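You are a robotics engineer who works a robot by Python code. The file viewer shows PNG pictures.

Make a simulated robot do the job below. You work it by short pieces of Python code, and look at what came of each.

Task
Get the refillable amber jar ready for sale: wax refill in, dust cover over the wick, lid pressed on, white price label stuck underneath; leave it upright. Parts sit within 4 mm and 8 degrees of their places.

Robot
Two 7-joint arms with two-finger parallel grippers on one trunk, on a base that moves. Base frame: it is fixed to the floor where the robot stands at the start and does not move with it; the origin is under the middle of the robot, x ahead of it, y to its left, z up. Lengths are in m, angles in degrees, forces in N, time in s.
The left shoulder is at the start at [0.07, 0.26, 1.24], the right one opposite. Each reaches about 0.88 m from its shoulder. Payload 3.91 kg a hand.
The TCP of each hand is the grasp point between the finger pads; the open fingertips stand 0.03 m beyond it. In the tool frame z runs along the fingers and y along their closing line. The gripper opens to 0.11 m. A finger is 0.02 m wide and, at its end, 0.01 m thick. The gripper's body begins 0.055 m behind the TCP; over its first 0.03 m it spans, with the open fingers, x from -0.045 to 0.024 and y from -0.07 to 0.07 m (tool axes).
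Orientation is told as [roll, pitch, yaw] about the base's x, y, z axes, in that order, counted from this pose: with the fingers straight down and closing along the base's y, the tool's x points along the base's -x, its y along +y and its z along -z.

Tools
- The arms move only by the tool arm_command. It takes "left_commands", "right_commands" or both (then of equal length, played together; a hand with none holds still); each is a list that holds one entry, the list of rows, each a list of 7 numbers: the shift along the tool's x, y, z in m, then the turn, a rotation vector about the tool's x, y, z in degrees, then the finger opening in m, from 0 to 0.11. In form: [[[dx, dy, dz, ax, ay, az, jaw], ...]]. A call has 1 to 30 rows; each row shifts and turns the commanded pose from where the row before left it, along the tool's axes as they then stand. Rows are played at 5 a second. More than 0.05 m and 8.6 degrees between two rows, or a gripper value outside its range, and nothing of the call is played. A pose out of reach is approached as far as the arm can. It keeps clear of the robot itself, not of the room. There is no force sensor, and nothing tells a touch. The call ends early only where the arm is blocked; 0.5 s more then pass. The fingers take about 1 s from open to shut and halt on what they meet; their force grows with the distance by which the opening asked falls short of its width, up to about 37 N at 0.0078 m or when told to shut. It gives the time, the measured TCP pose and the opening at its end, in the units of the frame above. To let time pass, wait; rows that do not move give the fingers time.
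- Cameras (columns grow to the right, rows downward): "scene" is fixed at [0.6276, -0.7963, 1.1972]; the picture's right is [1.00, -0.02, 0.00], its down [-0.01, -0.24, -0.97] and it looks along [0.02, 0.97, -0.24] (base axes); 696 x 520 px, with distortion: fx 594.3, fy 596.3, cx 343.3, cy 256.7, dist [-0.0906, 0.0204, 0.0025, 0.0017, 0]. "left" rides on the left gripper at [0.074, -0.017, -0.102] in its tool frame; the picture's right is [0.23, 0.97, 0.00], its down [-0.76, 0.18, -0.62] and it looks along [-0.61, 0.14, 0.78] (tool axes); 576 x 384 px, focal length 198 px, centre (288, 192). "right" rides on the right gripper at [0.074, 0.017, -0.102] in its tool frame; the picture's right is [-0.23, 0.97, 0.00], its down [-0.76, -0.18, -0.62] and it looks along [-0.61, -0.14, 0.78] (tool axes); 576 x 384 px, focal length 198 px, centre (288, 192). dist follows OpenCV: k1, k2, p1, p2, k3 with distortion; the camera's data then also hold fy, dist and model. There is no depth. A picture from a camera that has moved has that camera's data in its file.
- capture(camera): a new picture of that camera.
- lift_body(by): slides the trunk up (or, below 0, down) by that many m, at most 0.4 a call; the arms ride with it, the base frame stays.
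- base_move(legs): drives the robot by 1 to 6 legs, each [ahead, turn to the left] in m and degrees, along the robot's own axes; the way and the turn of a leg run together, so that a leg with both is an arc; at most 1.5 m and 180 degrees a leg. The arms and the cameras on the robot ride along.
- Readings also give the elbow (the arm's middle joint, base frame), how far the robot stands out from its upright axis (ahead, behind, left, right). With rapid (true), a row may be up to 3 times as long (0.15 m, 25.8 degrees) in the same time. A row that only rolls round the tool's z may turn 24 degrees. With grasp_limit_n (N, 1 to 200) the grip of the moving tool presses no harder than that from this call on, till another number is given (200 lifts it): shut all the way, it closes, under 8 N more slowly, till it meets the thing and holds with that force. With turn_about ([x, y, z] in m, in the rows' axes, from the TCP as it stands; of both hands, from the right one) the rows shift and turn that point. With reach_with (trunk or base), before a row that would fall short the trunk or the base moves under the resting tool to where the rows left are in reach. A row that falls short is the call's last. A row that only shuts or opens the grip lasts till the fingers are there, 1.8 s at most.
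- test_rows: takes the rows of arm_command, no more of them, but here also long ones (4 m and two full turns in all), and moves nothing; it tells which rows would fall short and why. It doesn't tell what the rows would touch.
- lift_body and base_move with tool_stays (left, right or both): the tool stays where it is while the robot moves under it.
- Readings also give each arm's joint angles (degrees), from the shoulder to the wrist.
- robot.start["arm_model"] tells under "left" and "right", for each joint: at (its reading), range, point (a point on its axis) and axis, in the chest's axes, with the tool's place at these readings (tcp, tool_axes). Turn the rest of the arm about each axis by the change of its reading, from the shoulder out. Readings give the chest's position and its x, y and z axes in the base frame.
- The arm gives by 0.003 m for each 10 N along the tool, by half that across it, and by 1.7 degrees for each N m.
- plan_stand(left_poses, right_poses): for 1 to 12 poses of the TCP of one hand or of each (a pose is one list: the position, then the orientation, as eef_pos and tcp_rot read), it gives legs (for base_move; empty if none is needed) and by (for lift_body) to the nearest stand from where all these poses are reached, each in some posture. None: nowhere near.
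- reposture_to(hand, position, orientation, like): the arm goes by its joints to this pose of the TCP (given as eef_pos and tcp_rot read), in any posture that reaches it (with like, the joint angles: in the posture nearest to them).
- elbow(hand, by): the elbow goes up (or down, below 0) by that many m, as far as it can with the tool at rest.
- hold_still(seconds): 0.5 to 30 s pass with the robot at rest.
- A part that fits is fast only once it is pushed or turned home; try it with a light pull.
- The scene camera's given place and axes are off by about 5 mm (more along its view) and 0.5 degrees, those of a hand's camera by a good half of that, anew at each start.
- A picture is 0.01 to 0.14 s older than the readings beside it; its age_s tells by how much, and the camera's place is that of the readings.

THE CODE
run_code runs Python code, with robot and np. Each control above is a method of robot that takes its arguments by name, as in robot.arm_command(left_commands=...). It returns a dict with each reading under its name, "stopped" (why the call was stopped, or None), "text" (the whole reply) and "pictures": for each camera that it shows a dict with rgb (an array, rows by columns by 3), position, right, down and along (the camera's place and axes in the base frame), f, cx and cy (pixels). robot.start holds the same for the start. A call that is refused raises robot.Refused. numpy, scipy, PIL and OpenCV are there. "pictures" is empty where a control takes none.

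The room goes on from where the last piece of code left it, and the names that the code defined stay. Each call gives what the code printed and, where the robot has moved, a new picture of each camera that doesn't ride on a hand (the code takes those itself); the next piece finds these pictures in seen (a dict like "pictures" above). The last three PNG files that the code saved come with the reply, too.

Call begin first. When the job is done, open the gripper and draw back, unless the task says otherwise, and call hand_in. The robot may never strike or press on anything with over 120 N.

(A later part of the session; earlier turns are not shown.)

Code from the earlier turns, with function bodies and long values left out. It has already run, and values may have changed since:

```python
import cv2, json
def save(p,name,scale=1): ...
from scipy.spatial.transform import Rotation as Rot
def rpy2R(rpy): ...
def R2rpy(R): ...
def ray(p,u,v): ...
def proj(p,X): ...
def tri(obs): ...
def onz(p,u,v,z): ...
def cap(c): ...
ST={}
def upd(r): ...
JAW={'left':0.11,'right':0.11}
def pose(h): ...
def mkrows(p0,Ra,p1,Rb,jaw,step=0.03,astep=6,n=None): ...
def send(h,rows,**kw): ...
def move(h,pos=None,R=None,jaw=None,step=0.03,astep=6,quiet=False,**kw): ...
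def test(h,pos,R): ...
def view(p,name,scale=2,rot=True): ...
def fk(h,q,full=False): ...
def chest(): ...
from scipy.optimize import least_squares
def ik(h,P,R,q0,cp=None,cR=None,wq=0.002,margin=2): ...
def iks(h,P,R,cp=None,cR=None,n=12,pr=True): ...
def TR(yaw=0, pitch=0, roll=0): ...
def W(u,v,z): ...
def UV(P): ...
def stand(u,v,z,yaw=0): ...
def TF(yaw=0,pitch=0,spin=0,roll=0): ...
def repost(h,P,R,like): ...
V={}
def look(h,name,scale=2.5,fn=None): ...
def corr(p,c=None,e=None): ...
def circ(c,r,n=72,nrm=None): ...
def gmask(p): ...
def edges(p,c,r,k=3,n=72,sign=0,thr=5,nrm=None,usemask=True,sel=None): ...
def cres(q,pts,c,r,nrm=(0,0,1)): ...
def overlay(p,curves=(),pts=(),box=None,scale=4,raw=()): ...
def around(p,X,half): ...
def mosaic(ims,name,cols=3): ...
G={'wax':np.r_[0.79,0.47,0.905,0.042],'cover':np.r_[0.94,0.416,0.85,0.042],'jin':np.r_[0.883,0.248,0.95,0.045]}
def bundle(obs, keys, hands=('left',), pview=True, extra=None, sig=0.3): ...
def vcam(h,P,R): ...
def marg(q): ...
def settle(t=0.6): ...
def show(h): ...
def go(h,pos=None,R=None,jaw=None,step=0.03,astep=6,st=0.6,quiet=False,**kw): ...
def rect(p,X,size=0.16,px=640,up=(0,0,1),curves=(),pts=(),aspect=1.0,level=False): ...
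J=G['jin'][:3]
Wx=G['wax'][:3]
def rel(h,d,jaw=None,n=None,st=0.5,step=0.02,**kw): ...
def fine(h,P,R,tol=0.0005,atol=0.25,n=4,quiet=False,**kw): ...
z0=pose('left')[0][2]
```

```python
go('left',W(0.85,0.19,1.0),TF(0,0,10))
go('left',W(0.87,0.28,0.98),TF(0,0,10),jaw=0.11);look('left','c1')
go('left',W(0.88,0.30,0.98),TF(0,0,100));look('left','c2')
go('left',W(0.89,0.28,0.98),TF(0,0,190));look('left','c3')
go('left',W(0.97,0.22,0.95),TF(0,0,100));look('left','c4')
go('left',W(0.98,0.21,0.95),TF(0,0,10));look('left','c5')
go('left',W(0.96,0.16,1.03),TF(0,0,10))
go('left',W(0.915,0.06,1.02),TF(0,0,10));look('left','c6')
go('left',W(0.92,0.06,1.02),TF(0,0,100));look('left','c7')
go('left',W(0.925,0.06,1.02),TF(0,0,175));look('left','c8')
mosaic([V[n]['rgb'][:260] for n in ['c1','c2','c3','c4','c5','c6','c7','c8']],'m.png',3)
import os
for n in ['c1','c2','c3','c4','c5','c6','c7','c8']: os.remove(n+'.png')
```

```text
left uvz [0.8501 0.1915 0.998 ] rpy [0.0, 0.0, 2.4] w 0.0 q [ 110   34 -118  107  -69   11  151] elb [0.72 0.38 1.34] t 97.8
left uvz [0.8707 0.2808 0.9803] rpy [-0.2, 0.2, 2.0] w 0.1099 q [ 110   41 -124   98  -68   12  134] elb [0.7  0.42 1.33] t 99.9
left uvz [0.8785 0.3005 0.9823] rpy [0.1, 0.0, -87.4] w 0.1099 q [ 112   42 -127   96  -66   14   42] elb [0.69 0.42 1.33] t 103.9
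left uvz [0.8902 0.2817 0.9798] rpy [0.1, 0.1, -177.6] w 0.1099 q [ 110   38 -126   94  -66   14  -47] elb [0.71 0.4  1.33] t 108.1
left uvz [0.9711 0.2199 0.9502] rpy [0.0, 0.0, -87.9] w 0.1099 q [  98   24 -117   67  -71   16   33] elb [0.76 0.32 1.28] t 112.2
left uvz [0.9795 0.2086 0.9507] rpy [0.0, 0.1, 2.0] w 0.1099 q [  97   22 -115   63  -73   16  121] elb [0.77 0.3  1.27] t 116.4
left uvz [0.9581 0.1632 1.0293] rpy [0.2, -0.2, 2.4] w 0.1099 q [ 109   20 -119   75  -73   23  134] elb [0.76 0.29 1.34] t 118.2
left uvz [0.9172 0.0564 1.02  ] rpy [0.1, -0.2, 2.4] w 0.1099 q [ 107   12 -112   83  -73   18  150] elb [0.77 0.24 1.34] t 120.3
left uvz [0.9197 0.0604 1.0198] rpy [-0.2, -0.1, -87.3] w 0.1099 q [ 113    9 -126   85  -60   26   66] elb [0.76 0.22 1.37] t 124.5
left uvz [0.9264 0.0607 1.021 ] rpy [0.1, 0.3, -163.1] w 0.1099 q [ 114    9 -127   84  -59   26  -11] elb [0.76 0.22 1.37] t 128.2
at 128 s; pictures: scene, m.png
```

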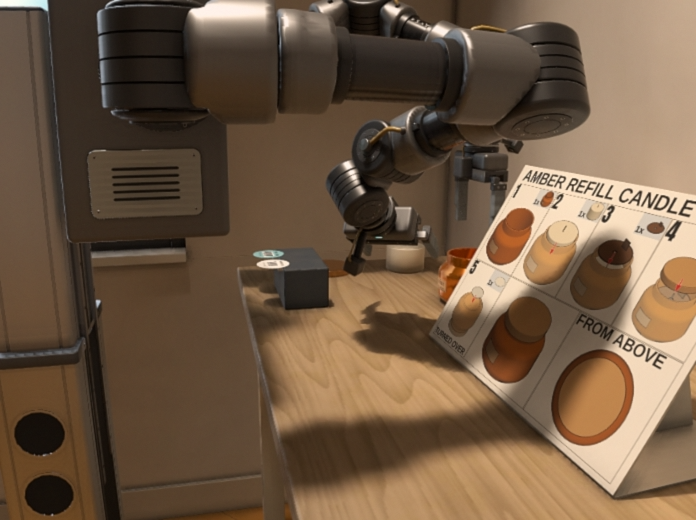

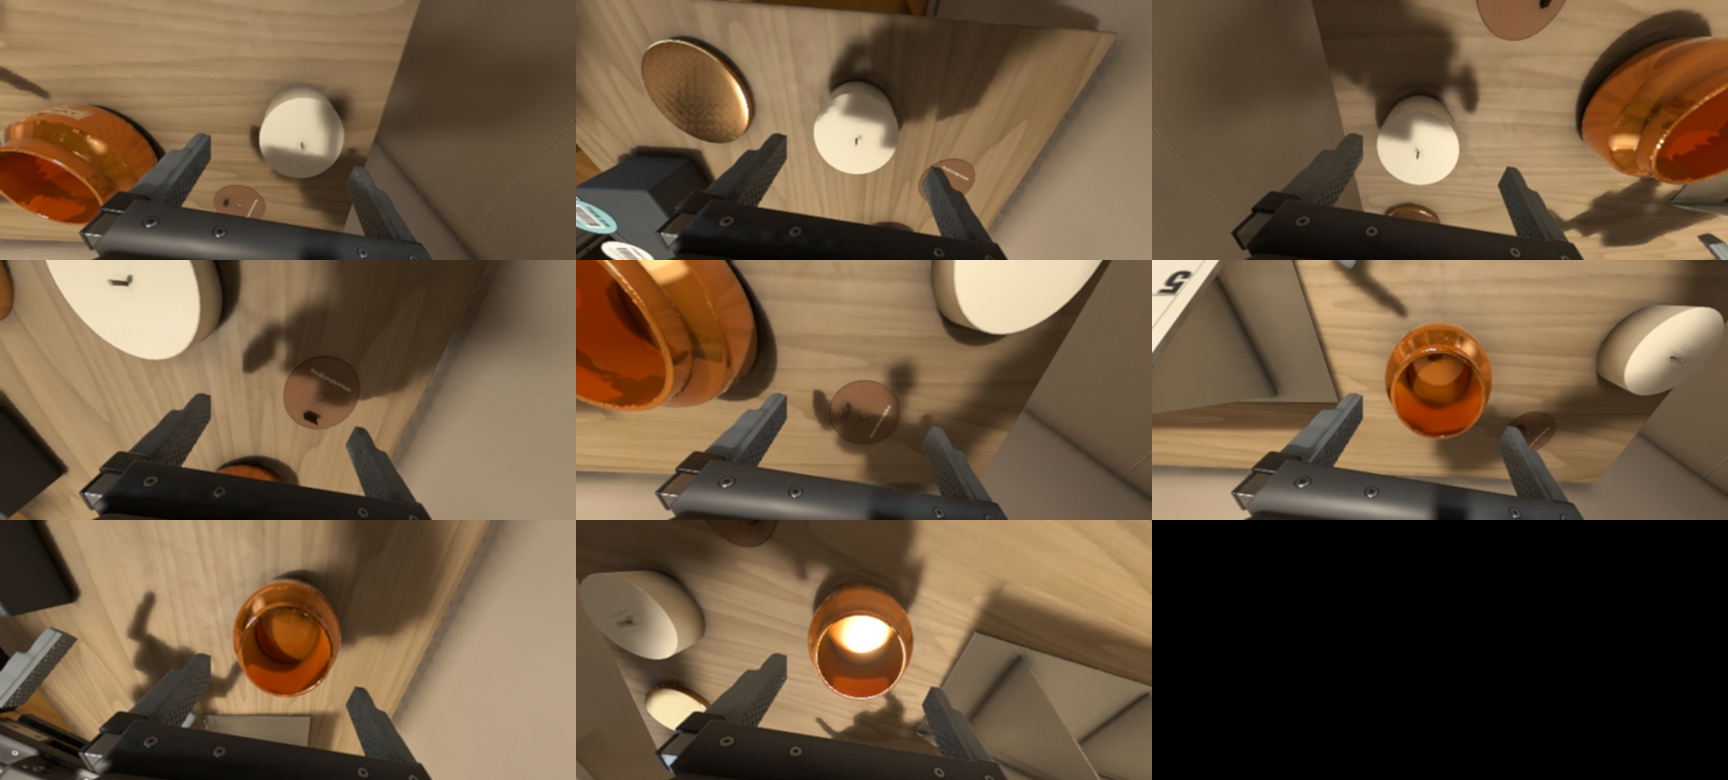

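```python
def collect(names,specs,k=1.5):
    O=[]
    for n in names:
        for key,sg in specs:
            c=proj(corr(V[n]),G[key][:3])[0]
            if c[1]>200 or (np.array(G[key][:3])-V[n]['position'])@V[n]['along']<0.05: continue
            e=edges(V[n],G[key][:3],G[key][3],k=k,sign=sg,thr=4)
            if len(e)>12: O.append((key,n,e))
    return O
CN=['c%d'%i for i in range(1,9)]
ex=lambda cal,g:np.array([(g['cover'][2]-0.851)/0.0003])
for it in range(2):
    OBS=[o for o in collect(CN,[('wax',-1),('cover',1),('jin',1)]) if not(o[0]=='jin' and o[1]=='c8')]
    bundle(OBS,['wax','cover','jin'],extra=ex)
for k,n,e in OBS:
    f=lambda x:cres(corr(V[n]),e,np.r_[x[:2],G[k][2]],x[2])
    r=least_squares(f,np.r_[G[k][:2],G[k][3]],loss='soft_l1',f_scale=0.3,x_scale=0.001)
    print(k,n,len(e),((r.x-np.r_[G[k][:2],G[k][3]])*1000).round(2),r.fun.std().round(2))
ims=[rect(V[n],G[kk][:3],0.13,480,up=(1,0,0),curves=[circ(G[k][:3],G[k][3]) for k in G]) for n,kk in [('c1','wax'),('c4','cover'),('c5','cover'),('c6','jin'),('c7','jin'),('c8','jin')]]
mosaic(ims,'m.png')
```

```text
wax [0.7916 0.477  0.9039 0.0417] uv [0.8751 0.2974 0.9039] sd [0.0003 0.0003 0.0006 0.0001]
cover [0.9418 0.4233 0.851  0.0413] uv [1.0103 0.2129 0.851 ] sd [0.0003 0.0003 0.0003 0.0001]
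jin [0.8868 0.2531 0.9417 0.0428] uv [0.9204 0.0584 0.9417] sd [0.0003 0.0003 0.0007 0.0001]
left [ 0.0027  0.0017 -0.0048] [ 0.3595  0.0585 -0.0379] sd [0.0003 0.0007 0.0006] [0.1298 0.0847 0.0886]
rms 0.53 view err 0.0007 0.1
wax [0.7915 0.4771 0.9035 0.0417] uv [0.8749 0.2975 0.9035] sd [0.0003 0.0003 0.0005 0.0001]
cover [0.9417 0.4233 0.851  0.0414] uv [1.0102 0.213  0.851 ] sd [0.0003 0.0003 0.0003 0.0001]
jin [0.8869 0.2531 0.941  0.0429] uv [0.9204 0.0584 0.941 ] sd [0.0003 0.0003 0.0006 0.0001]
left [ 0.0027  0.001  -0.0049] [ 0.2591  0.0613 -0.0212] sd [0.0003 0.0006 0.0005] [0.1027 0.0791 0.0859]
rms 0.48 view err 0.0008 0.13
wax c1 65 [-0.83 -0.59  0.09] 0.25
jin c1 40 [-0.59 -1.1   0.04] 0.36
wax c2 52 [ 0.65 -0.81  0.15] 0.25
cover c2 49 [ 0.93 -0.78  0.1 ] 0.12
wax c3 57 [-0.14  0.09 -0.2 ] 0.3
cover c3 27 [-0.05  0.39 -0.09] 0.06
wax c4 41 [ 0.49  0.65 -0.22] 0.08
cover c4 71 [ 0.4   0.57 -0.11] 0.13
wax c5 21 [0.66 0.3  0.11] 0.1
cover c5 68 [1.02 0.17 0.1 ] 0.15
jin c5 16 [ 0.51 -0.01  0.11] 0.33
wax c6 58 [-0.46 -0.17 -0.01] 0.23
cover c6 38 [-0.73 -0.34  0.05] 0.12
jin c6 60 [-0.31 -0.04  0.06] 0.43
jin c7 31 [ 0.01 -0.24 -0.17] 0.6
wax c8 59 [-0.46  0.13  0.08] 0.32
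cover c8 22 [0.2  0.75 0.88] 0.11
at 128 s; pictures: m.png
```

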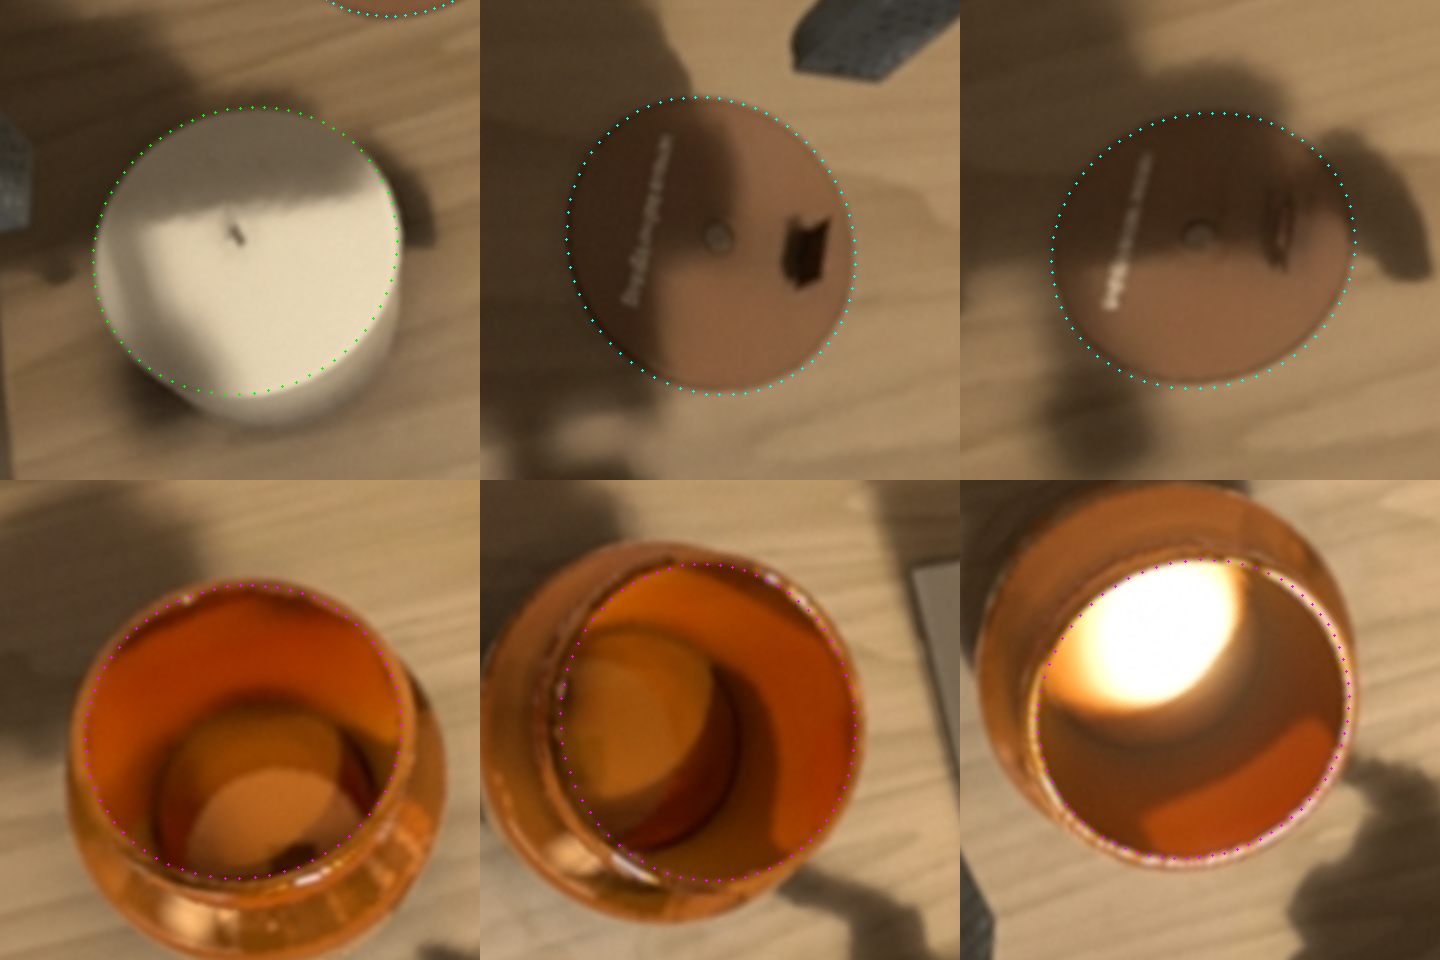

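```python
J=G['jin'][:3].copy();Wx=G['wax'][:3].copy()
ims=[rect(V[n],J,0.13,480,up=(1,0,0),curves=[circ(np.r_[J[:2],z],0.0429) for z in (0.855,0.865,0.875)]) for n in ['c6','c7']]
RW=TF(0,0,120)
go('left',W(0.89,0.22,1.02),RW,jaw=0.03)
go('left',np.r_[Wx[:2],0.965],RW)
fine('left',np.r_[Wx[:2],0.955],RW)
pl=look('left','d1',fn='left');pr=look('right','d1r',fn='right')
ims.append(rect(pl,Wx,0.11,480,up=(1,0,0),curves=[circ(Wx,0.0417)],pts=[Wx]))
ims.append(rect(pr,Wx,0.11,480,level=True,curves=[circ(Wx,0.0417)]))
mosaic(ims,'m.png',4)
```

```text
left uvz [0.8888 0.2181 1.021 ] rpy [-0.1, -0.1, -107.7] w 0.0304 q [ 114   32 -125   97  -67   18   32] elb [0.72 0.37 1.36] t 131.3
left uvz [0.8714 0.2971 0.9657] rpy [-0.1, -0.1, -107.7] w 0.0304 q [ 109   42 -126   97  -66   11   22] elb [0.69 0.43 1.32] t 133.2
fine 3 err mm [1.2 0.4 0.6] deg [ 0.03  0.1  -0.  ]
at 138 s; pictures: scene, left.png, right.png, m.png
```

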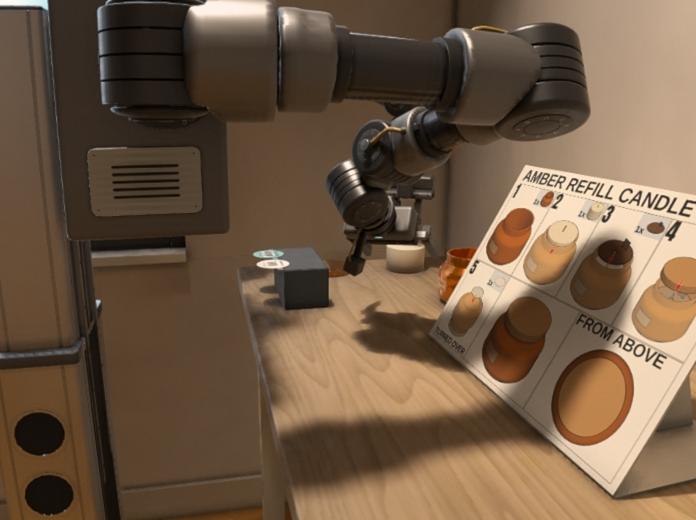

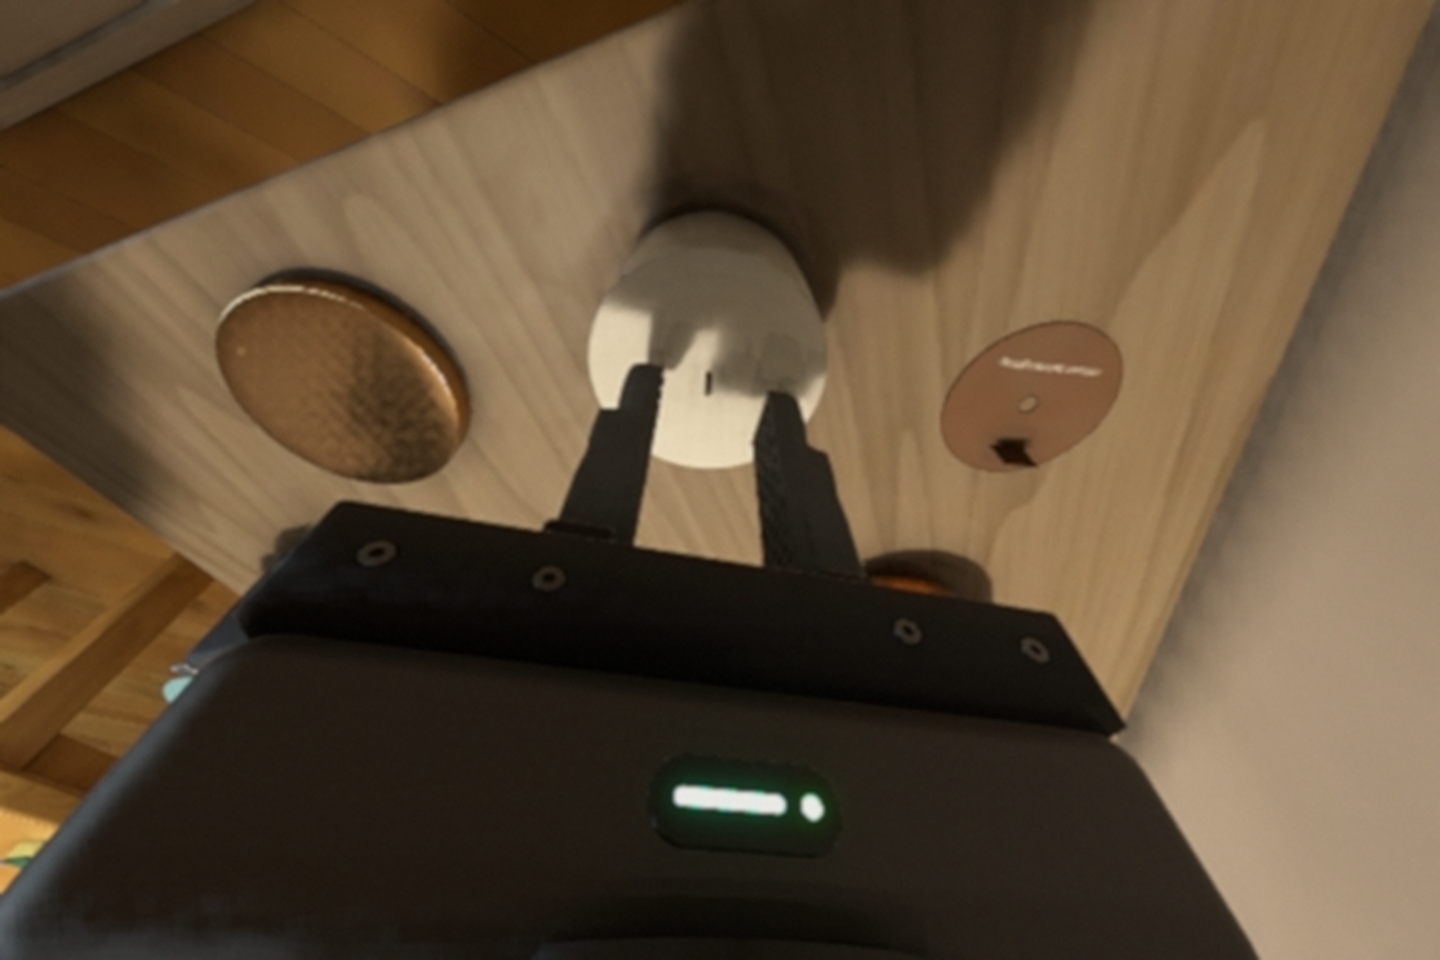

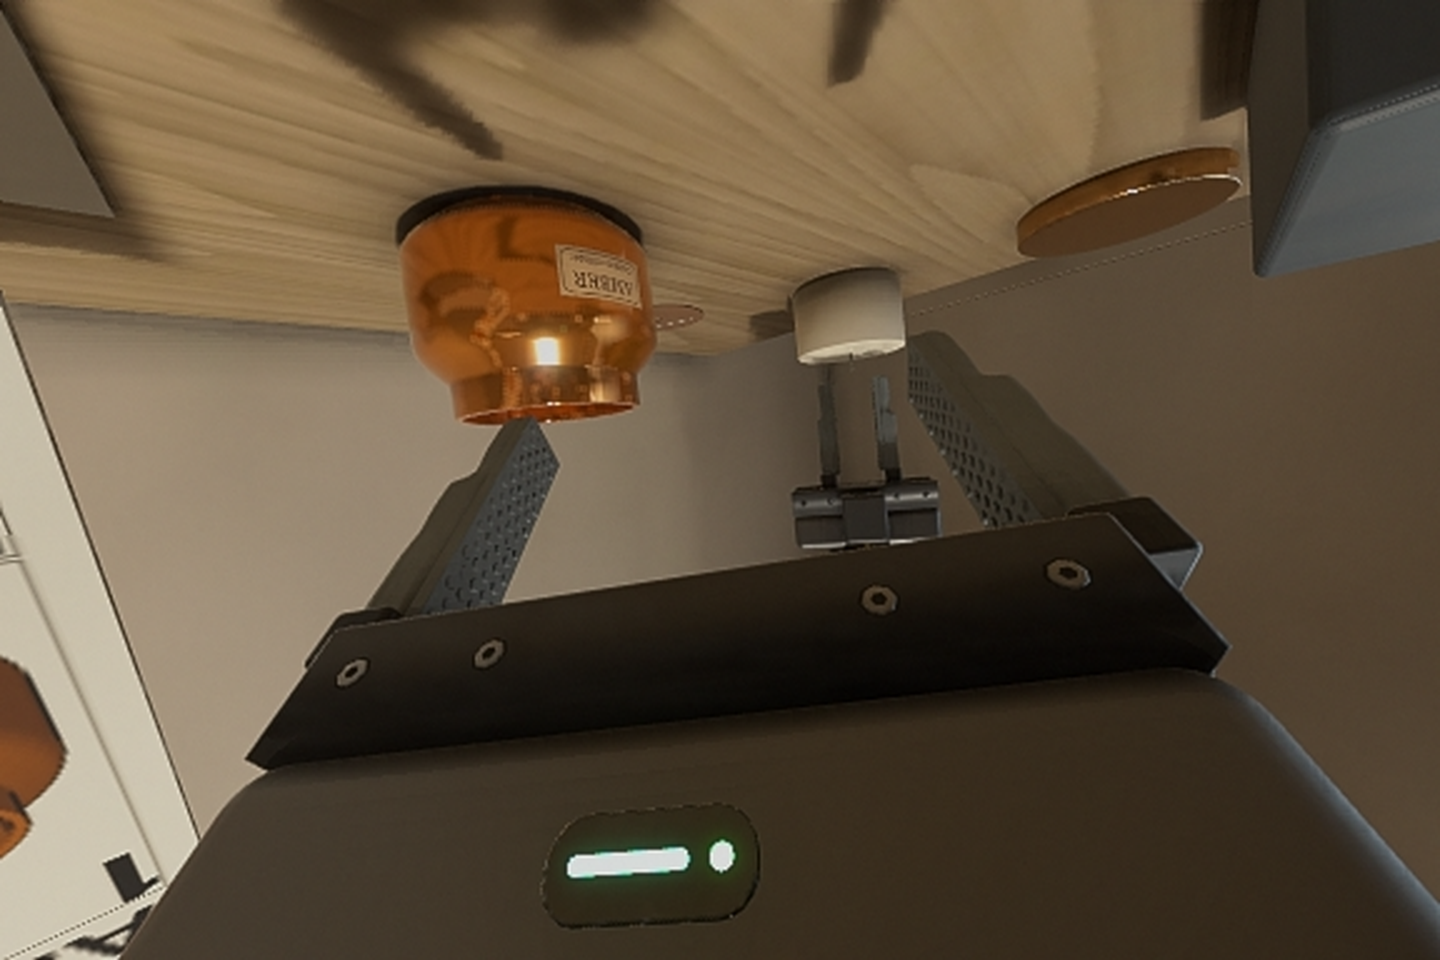

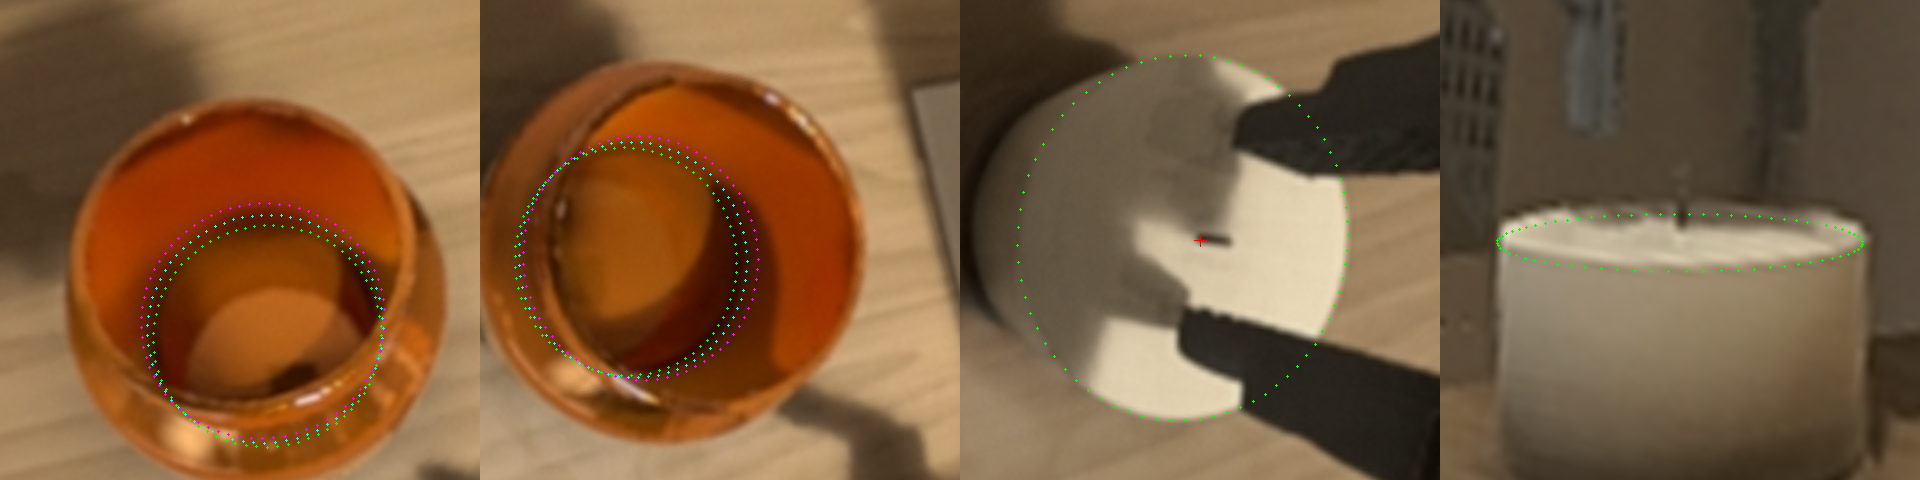

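```python
def fine(h,P,R,tol=0.0006,atol=0.25,n=6,quiet=False,gain=0.6,**kw):
    P=np.array(P,float)
    for i in range(n):
        p,Rm=pose(h)
        e=np.linalg.norm(p-P);rv=Rot.from_matrix(Rm.T@R).as_rotvec();a=np.degrees(np.linalg.norm(rv))
        if e<tol and a<atol: break
        g=1 if e>0.003 else gain
        go(h,p+(P-p)*g,Rm@Rot.from_rotvec(rv*(1 if a>0.6 else 0.6 if a>0.15 else 0)).as_matrix(),quiet=True,step=0.008,**kw)
    p,Rm=pose(h)
    if not quiet: print('fine',i,'err mm',((p-P)*1000).round(1),'deg',np.degrees(Rot.from_matrix(Rm@R.T).as_rotvec()).round(2))
def grip(h,jaw,st=0.6,**kw):
    JAW[h]=jaw;send(h,[[0,0,0,0,0,0,float(jaw)]],**kw)
    if st: settle(st)
    print('width',ST[h+'_gripper_width'])
fine('left',np.r_[Wx[:2],0.9365],RW)
grip('left',0.012)
pl=look('left','d2',fn='left');pr=look('right','d2r',fn='right')
ims=[rect(pl,Wx,0.11,480,up=(1,0,0),curves=[circ(Wx,0.0417)],pts=[Wx]),rect(pr,Wx,0.11,480,level=True)]
grip('left',0.0,grasp_limit_n=25);show('left')
rel('left',[0,0,0.007],n=3,st=1.5);show('left')
pl=look('left','d3',fn='left');pr=look('right','d3r',fn='right')
ims+=[rect(pl,Wx,0.11,480,up=(1,0,0),curves=[circ(Wx,0.0417)],pts=[Wx]),rect(pr,Wx,0.11,480,level=True)]
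mosaic(ims,'m.png',4);os.remove('right.png');os.remove('left.png')
```

```text
fine 5 err mm [-1.3  1.6  0.2] deg [ 0.03  0.1  -0.  ]
width 0.0126
width 0.0019
left uvz [0.8739 0.2981 0.936 ] rpy [0.0, 0.0, -107.7] w 0.0019 q [ 105   42 -126   95  -64    9   21] elb [0.7  0.43 1.3 ] t 148.3
left uvz [0.8737 0.2973 0.9411] rpy [-0.1, -0.1, -107.7] w 0.0019 q [ 106   42 -125   96  -64    9   22] elb [0.7  0.42 1.3 ] t 150.7
at 151 s; pictures: scene, m.png
```

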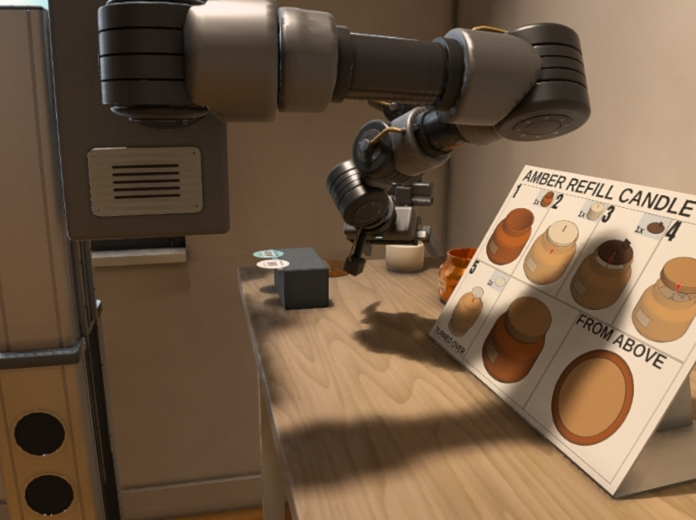

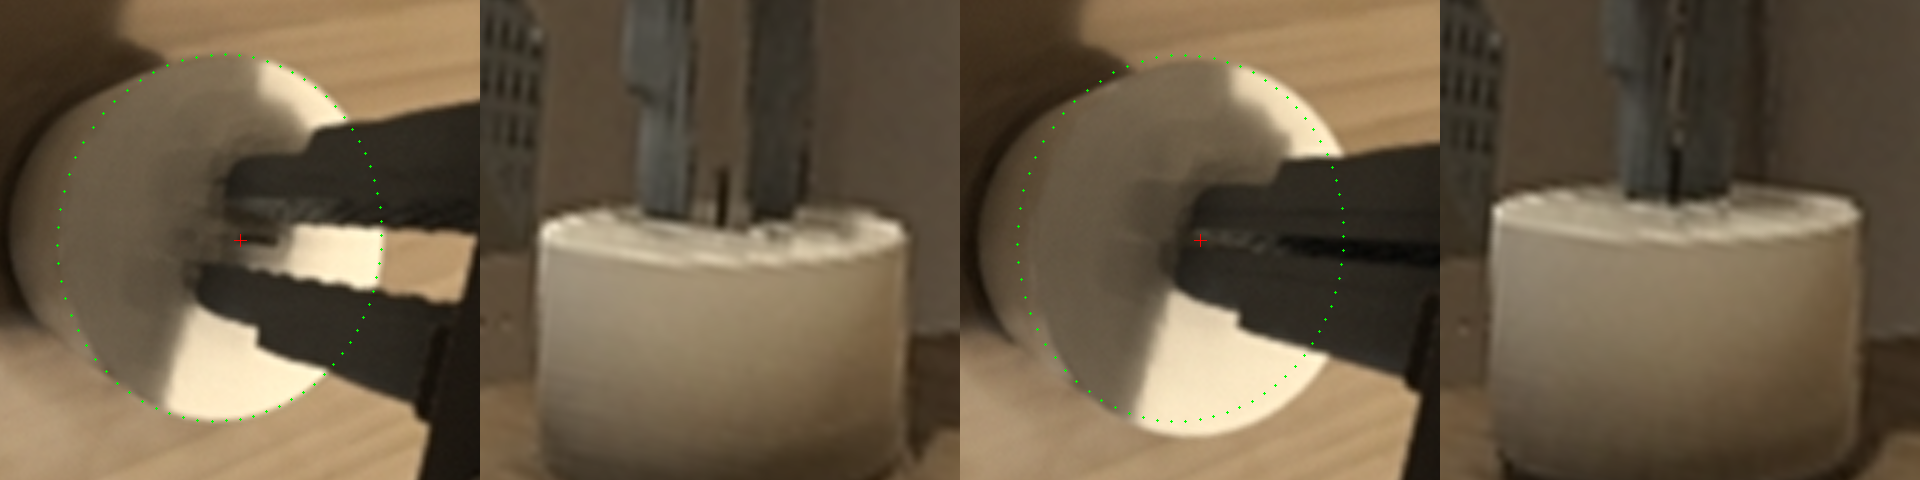

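```python
def fitc(p,c,r,k=2,sign=-1,free='xyz',thr=4,sel=None,its=3,nrm=None,usemask=True):
    c=np.array(c,float).copy()
    for it in range(its):
        e=edges(p,c,r,k=k,sign=sign,thr=thr,sel=sel,n=120,nrm=nrm,usemask=usemask)
        q=corr(p)
        def un(x):
            cc=c.copy();rr=r;cc[:2]=x[:2]
            if free=='xyz': cc[2]=x[2]
            elif free=='xyr': rr=x[2]
            return cc,rr
        x0=np.r_[c[:2],c[2]] if free=='xyz' else np.r_[c[:2],r] if free=='xyr' else c[:2]
        s_=least_squares(lambda x:cres(q,e,*un(x),nrm=(0,0,1) if nrm is None else nrm),x0,loss='cauchy',f_scale=0.3,x_scale=0.001)
        c,r=un(s_.x);k=max(1.25,k*0.7)
    return c,r,len(e),float(np.median(np.abs(s_.fun)).round(2))
for i in range(3):
    pl=look('left','d4',fn='left');P,R=pose('left')
    c,r_,n,e=fitc(pl,P+[0,0,-0.0325],0.0417,k=3)
    print(c,R.T@(c-P),n,e,ST['left_gripper_width'])
    settle(3)
for i in range(6):
    send('left',[[0,0,0,0,0,0,0.0]]);a=pose('left')[0];settle(0.5);print(a,pose('left')[0],ST['left_joint angles'],ST['chest position'][2])
mosaic([rect(pl,c,0.11,480,up=(1,0,0),curves=[circ(c,0.0417)],pts=[c])],'m.png',1);os.remove('left.png')
```

```text
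[0.7894 0.4755 0.9088] [-0.0012 -0.0005  0.0323] 49 0.05 0.0019
[0.7894 0.4756 0.9089] [-0.0012 -0.0005  0.0322] 48 0.04 0.0019
[0.7894 0.4755 0.9088] [-0.0013 -0.0005  0.0323] 49 0.06 0.0019
[0.7903 0.4766 0.9411] [0.7903 0.4766 0.9411] [105.4, 42.0, -125.3, 95.5, -64.3, 9.1, 21.5] 1.242
[0.7903 0.4766 0.9411] [0.7903 0.4766 0.9411] [105.4, 42.0, -125.3, 95.5, -64.3, 9.1, 21.5] 1.242
[0.7903 0.4766 0.9411] [0.7903 0.4766 0.9411] [105.4, 42.0, -125.3, 95.5, -64.3, 9.1, 21.5] 1.242
[0.7903 0.4766 0.9411] [0.7903 0.4766 0.9411] [105.4, 42.0, -125.3, 95.5, -64.3, 9.1, 21.5] 1.242
[0.7903 0.4766 0.9411] [0.7903 0.4766 0.9411] [105.4, 42.0, -125.3, 95.5, -64.3, 9.1, 21.5] 1.242
[0.7903 0.4766 0.9411] [0.7903 0.4766 0.9411] [105.4, 42.0, -125.3, 95.5, -64.3, 9.1, 21.5] 1.242
at 165 s; pictures: scene, m.png
```

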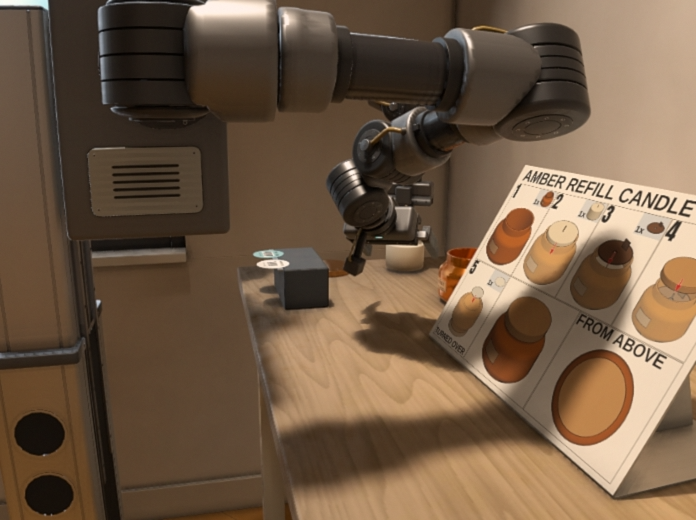

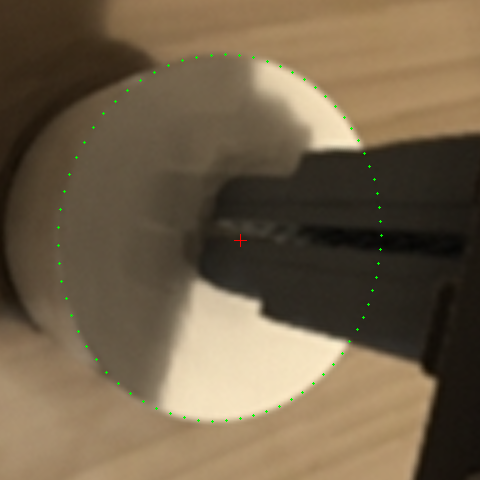

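```python
WT=np.array([-0.0012,-0.0005,0.0323])
go('left',np.r_[pose('left')[0][:2],1.045],RW,step=0.012)
tgt=np.r_[(J-RW@WT)[:2],1.045]
go('left',tgt,RW,step=0.015,st=1.0)
go('left',np.r_[tgt[:2],1.034],RW,step=0.005,st=1.0)
pl=look('left','e1',fn='left');pr=look('right','e1r',fn='right');P,R=pose('left')
c,r_,n,e=fitc(pl,P+R@WT,0.0417,k=2);print(c,R.T@(c-P),n,e,J)
mosaic([rect(pl,J,0.15,700,up=R[:,0]*-1,curves=[circ(c,0.0417),circ(c-[0,0,.053],0.0417),circ(J,0.0429),circ(J,0.0462)]),rect(pr,J,0.15,700,level=True)],'m.png',2)
```

```text
left uvz [0.8743 0.2969 1.0443] rpy [0.1, 0.4, -107.7] w 0.0003 q [ 118   42 -124   98  -73   18   22] elb [0.68 0.42 1.36] t 167.3
left uvz [0.9232 0.058  1.047 ] rpy [0.1, 0.0, -107.7] w 0.0003 q [ 111   11 -115   82  -72   23   40] elb [0.76 0.23 1.36] t 172.2
left uvz [0.9205 0.0604 1.0357] rpy [-0.3, -0.2, -107.7] w 0.0003 q [ 110   11 -115   83  -72   22   40] elb [0.76 0.24 1.35] t 174.2
[0.8857 0.2566 1.004 ] [ 0.0013 -0.001   0.0317] 12 0.28 [0.8869 0.2531 0.941 ]
at 174 s; pictures: scene, left.png, right.png, m.png
```

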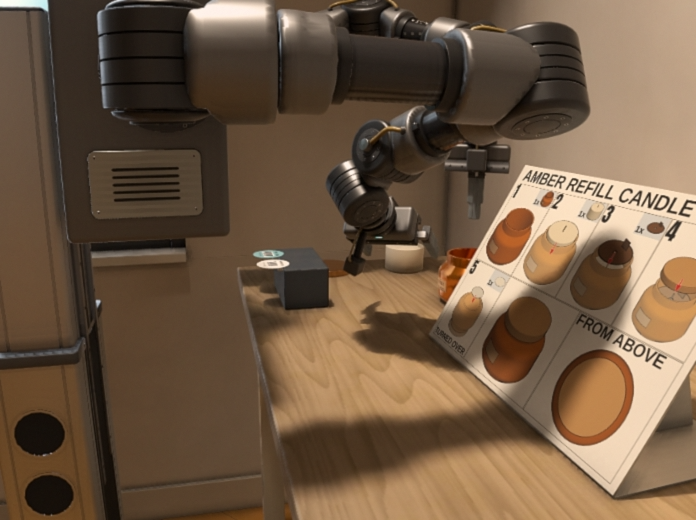

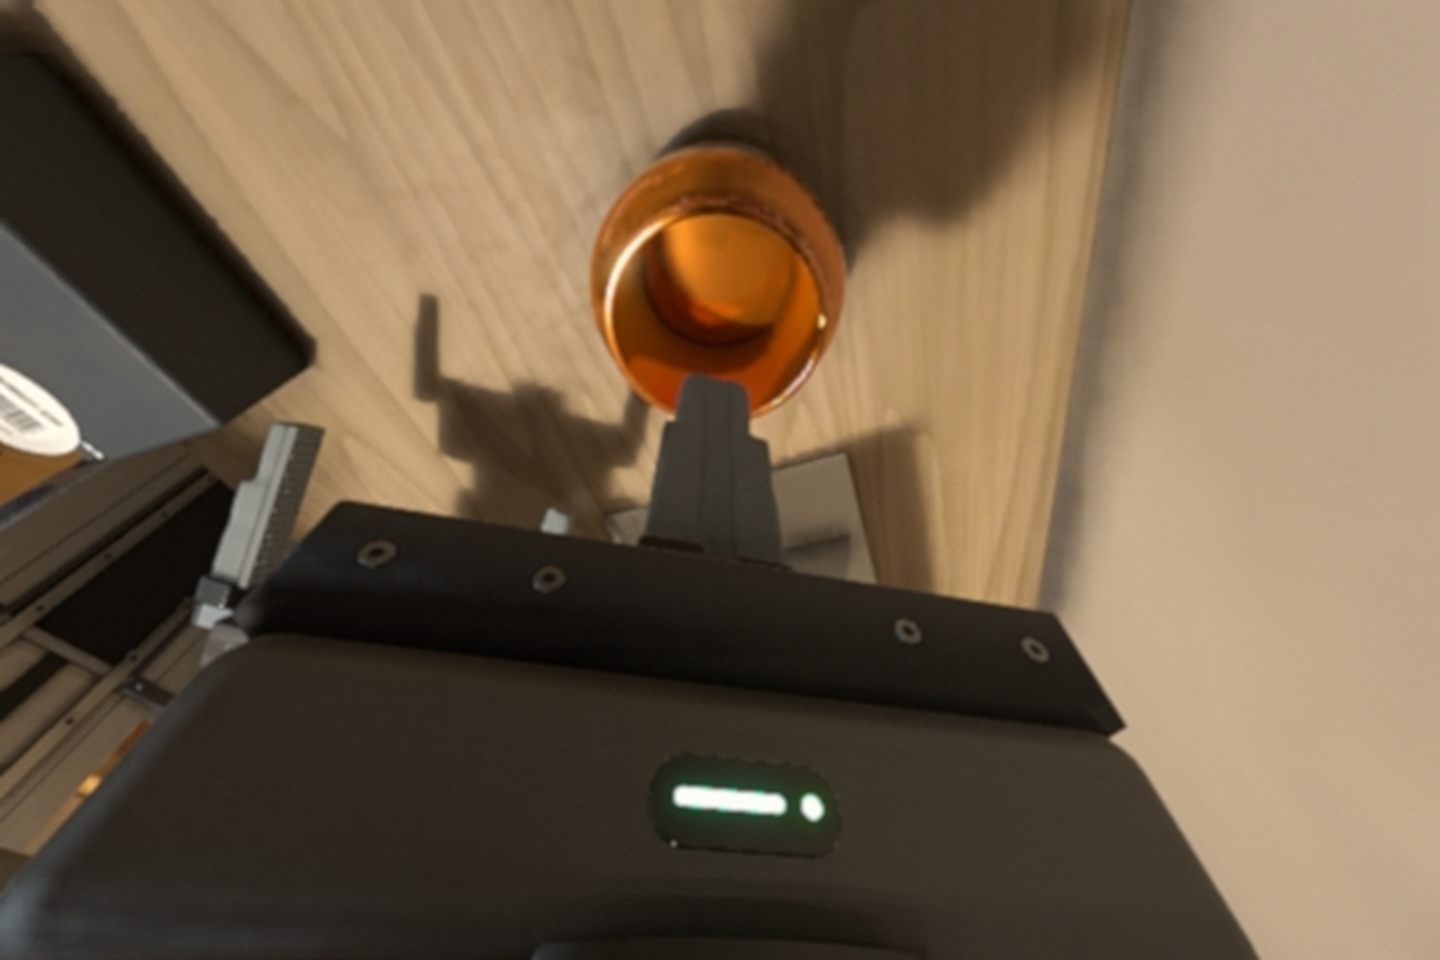

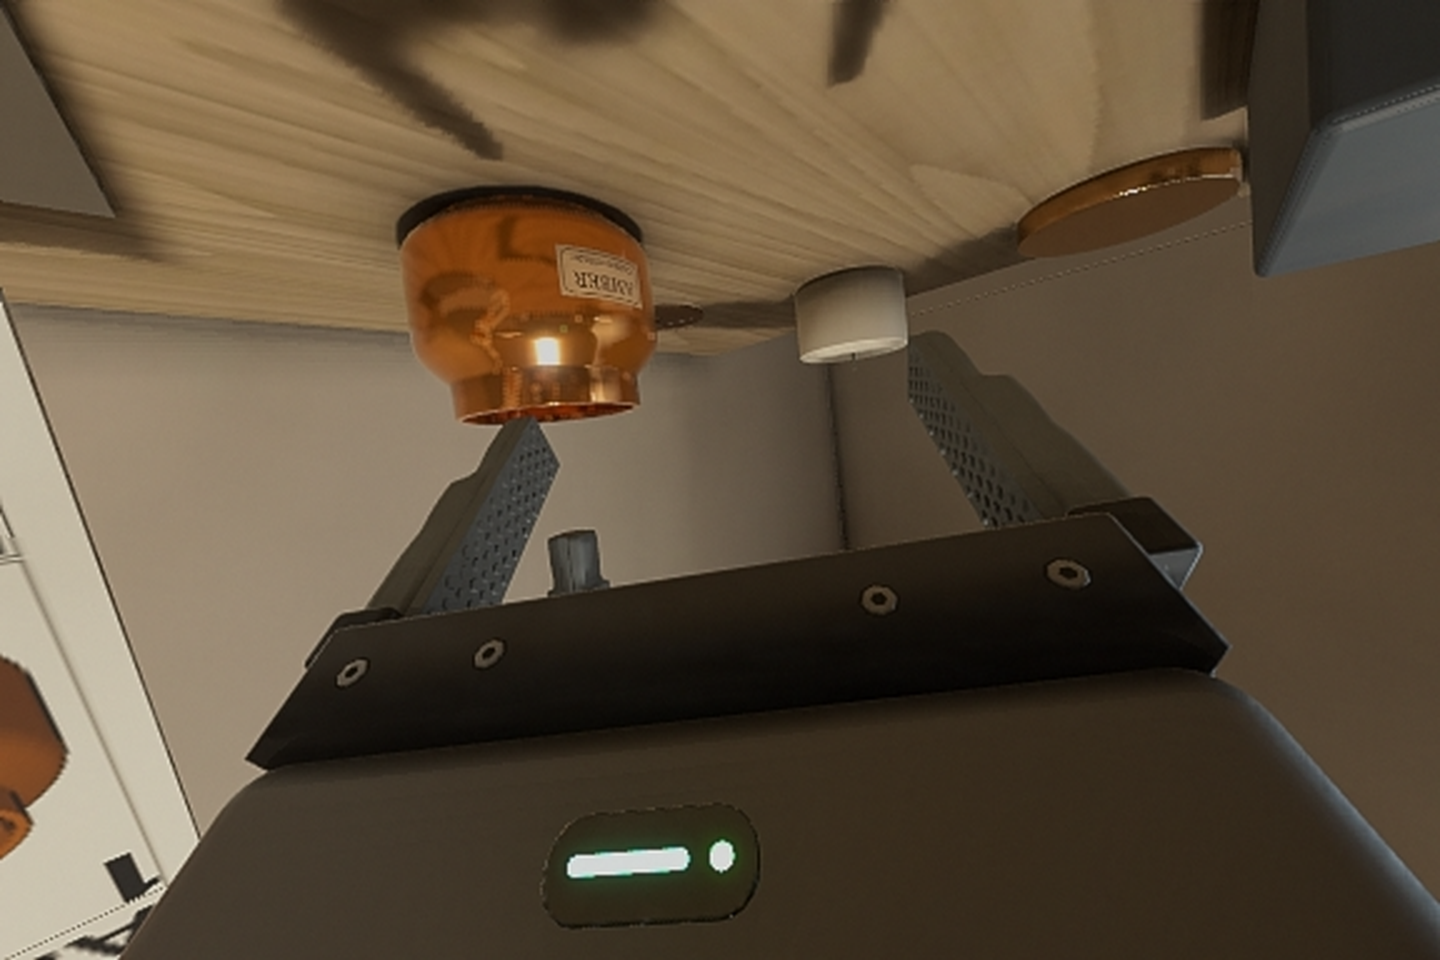

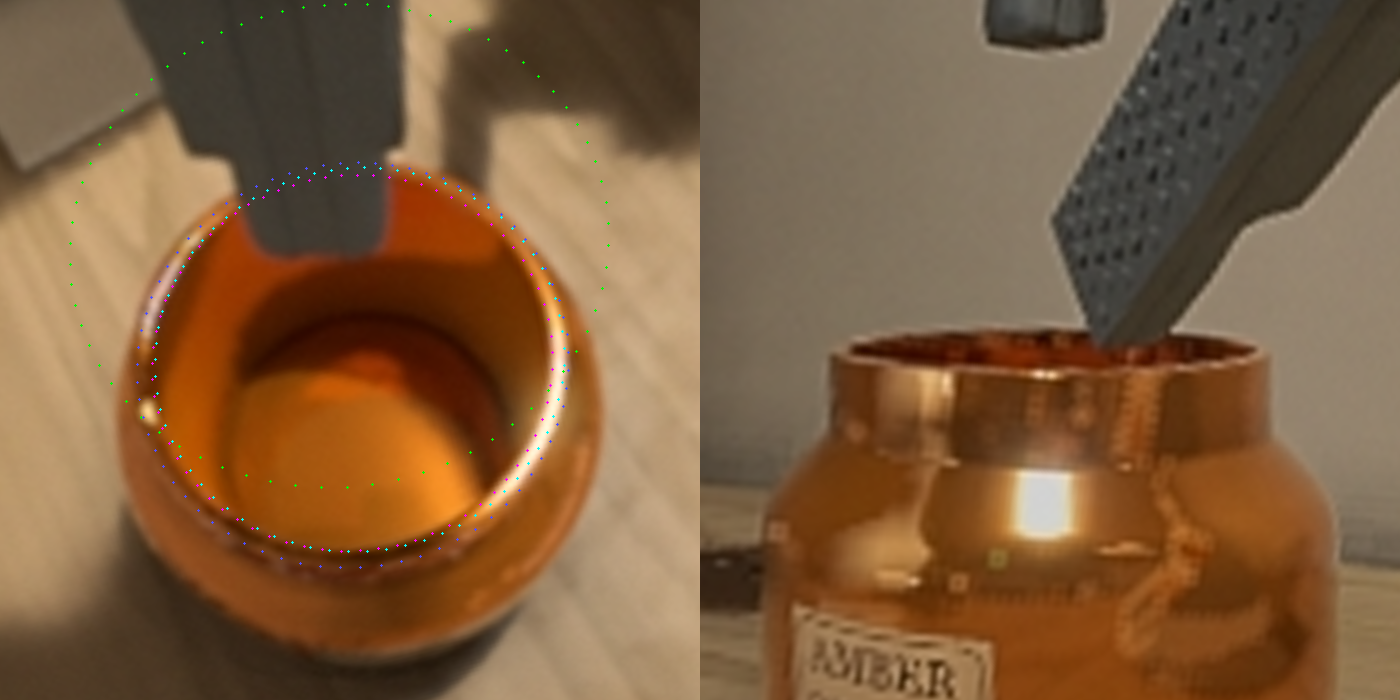

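```python
go('left',np.r_[Wx[:2],1.03],RW,jaw=0.11,grasp_limit_n=200)
go('left',np.r_[Wx[:2],0.965],RW)
pl=look('left','f1',fn='left');pr=look('right','f1r',fn='right');P,R=pose('left')
c,r_,n,e=fitc(pl,Wx,0.0417,k=4);print(c,c-Wx,R.T@(c-P),n,e)
mosaic([rect(pl,c,0.11,480,up=R[:,0]*-1,curves=[circ(c,0.0417)]),rect(V['d1'],Wx,0.11,480,up=R[:,0]*-1),rect(pr,Wx,0.11,480,level=True),rect(V['b1'],Wx,0.11,480,level=True)],'m.png',4);os.remove('right.png')
```

```text
left uvz [0.8731 0.2995 1.0281] rpy [-0.1, -0.2, -107.8] w 0.1102 q [ 116   43 -124   98  -72   17   22] elb [0.68 0.43 1.35] t 177.2
left uvz [0.8748 0.2977 0.9662] rpy [0.2, 0.4, -107.7] w 0.1102 q [ 109   42 -126   97  -66   11   22] elb [0.69 0.43 1.32] t 178.8
[0.79   0.475  0.9021] [-0.0015 -0.0021 -0.0014] [-0.0029 -0.0008  0.0641] 91 0.04
at 179 s; pictures: scene, left.png, m.png
```

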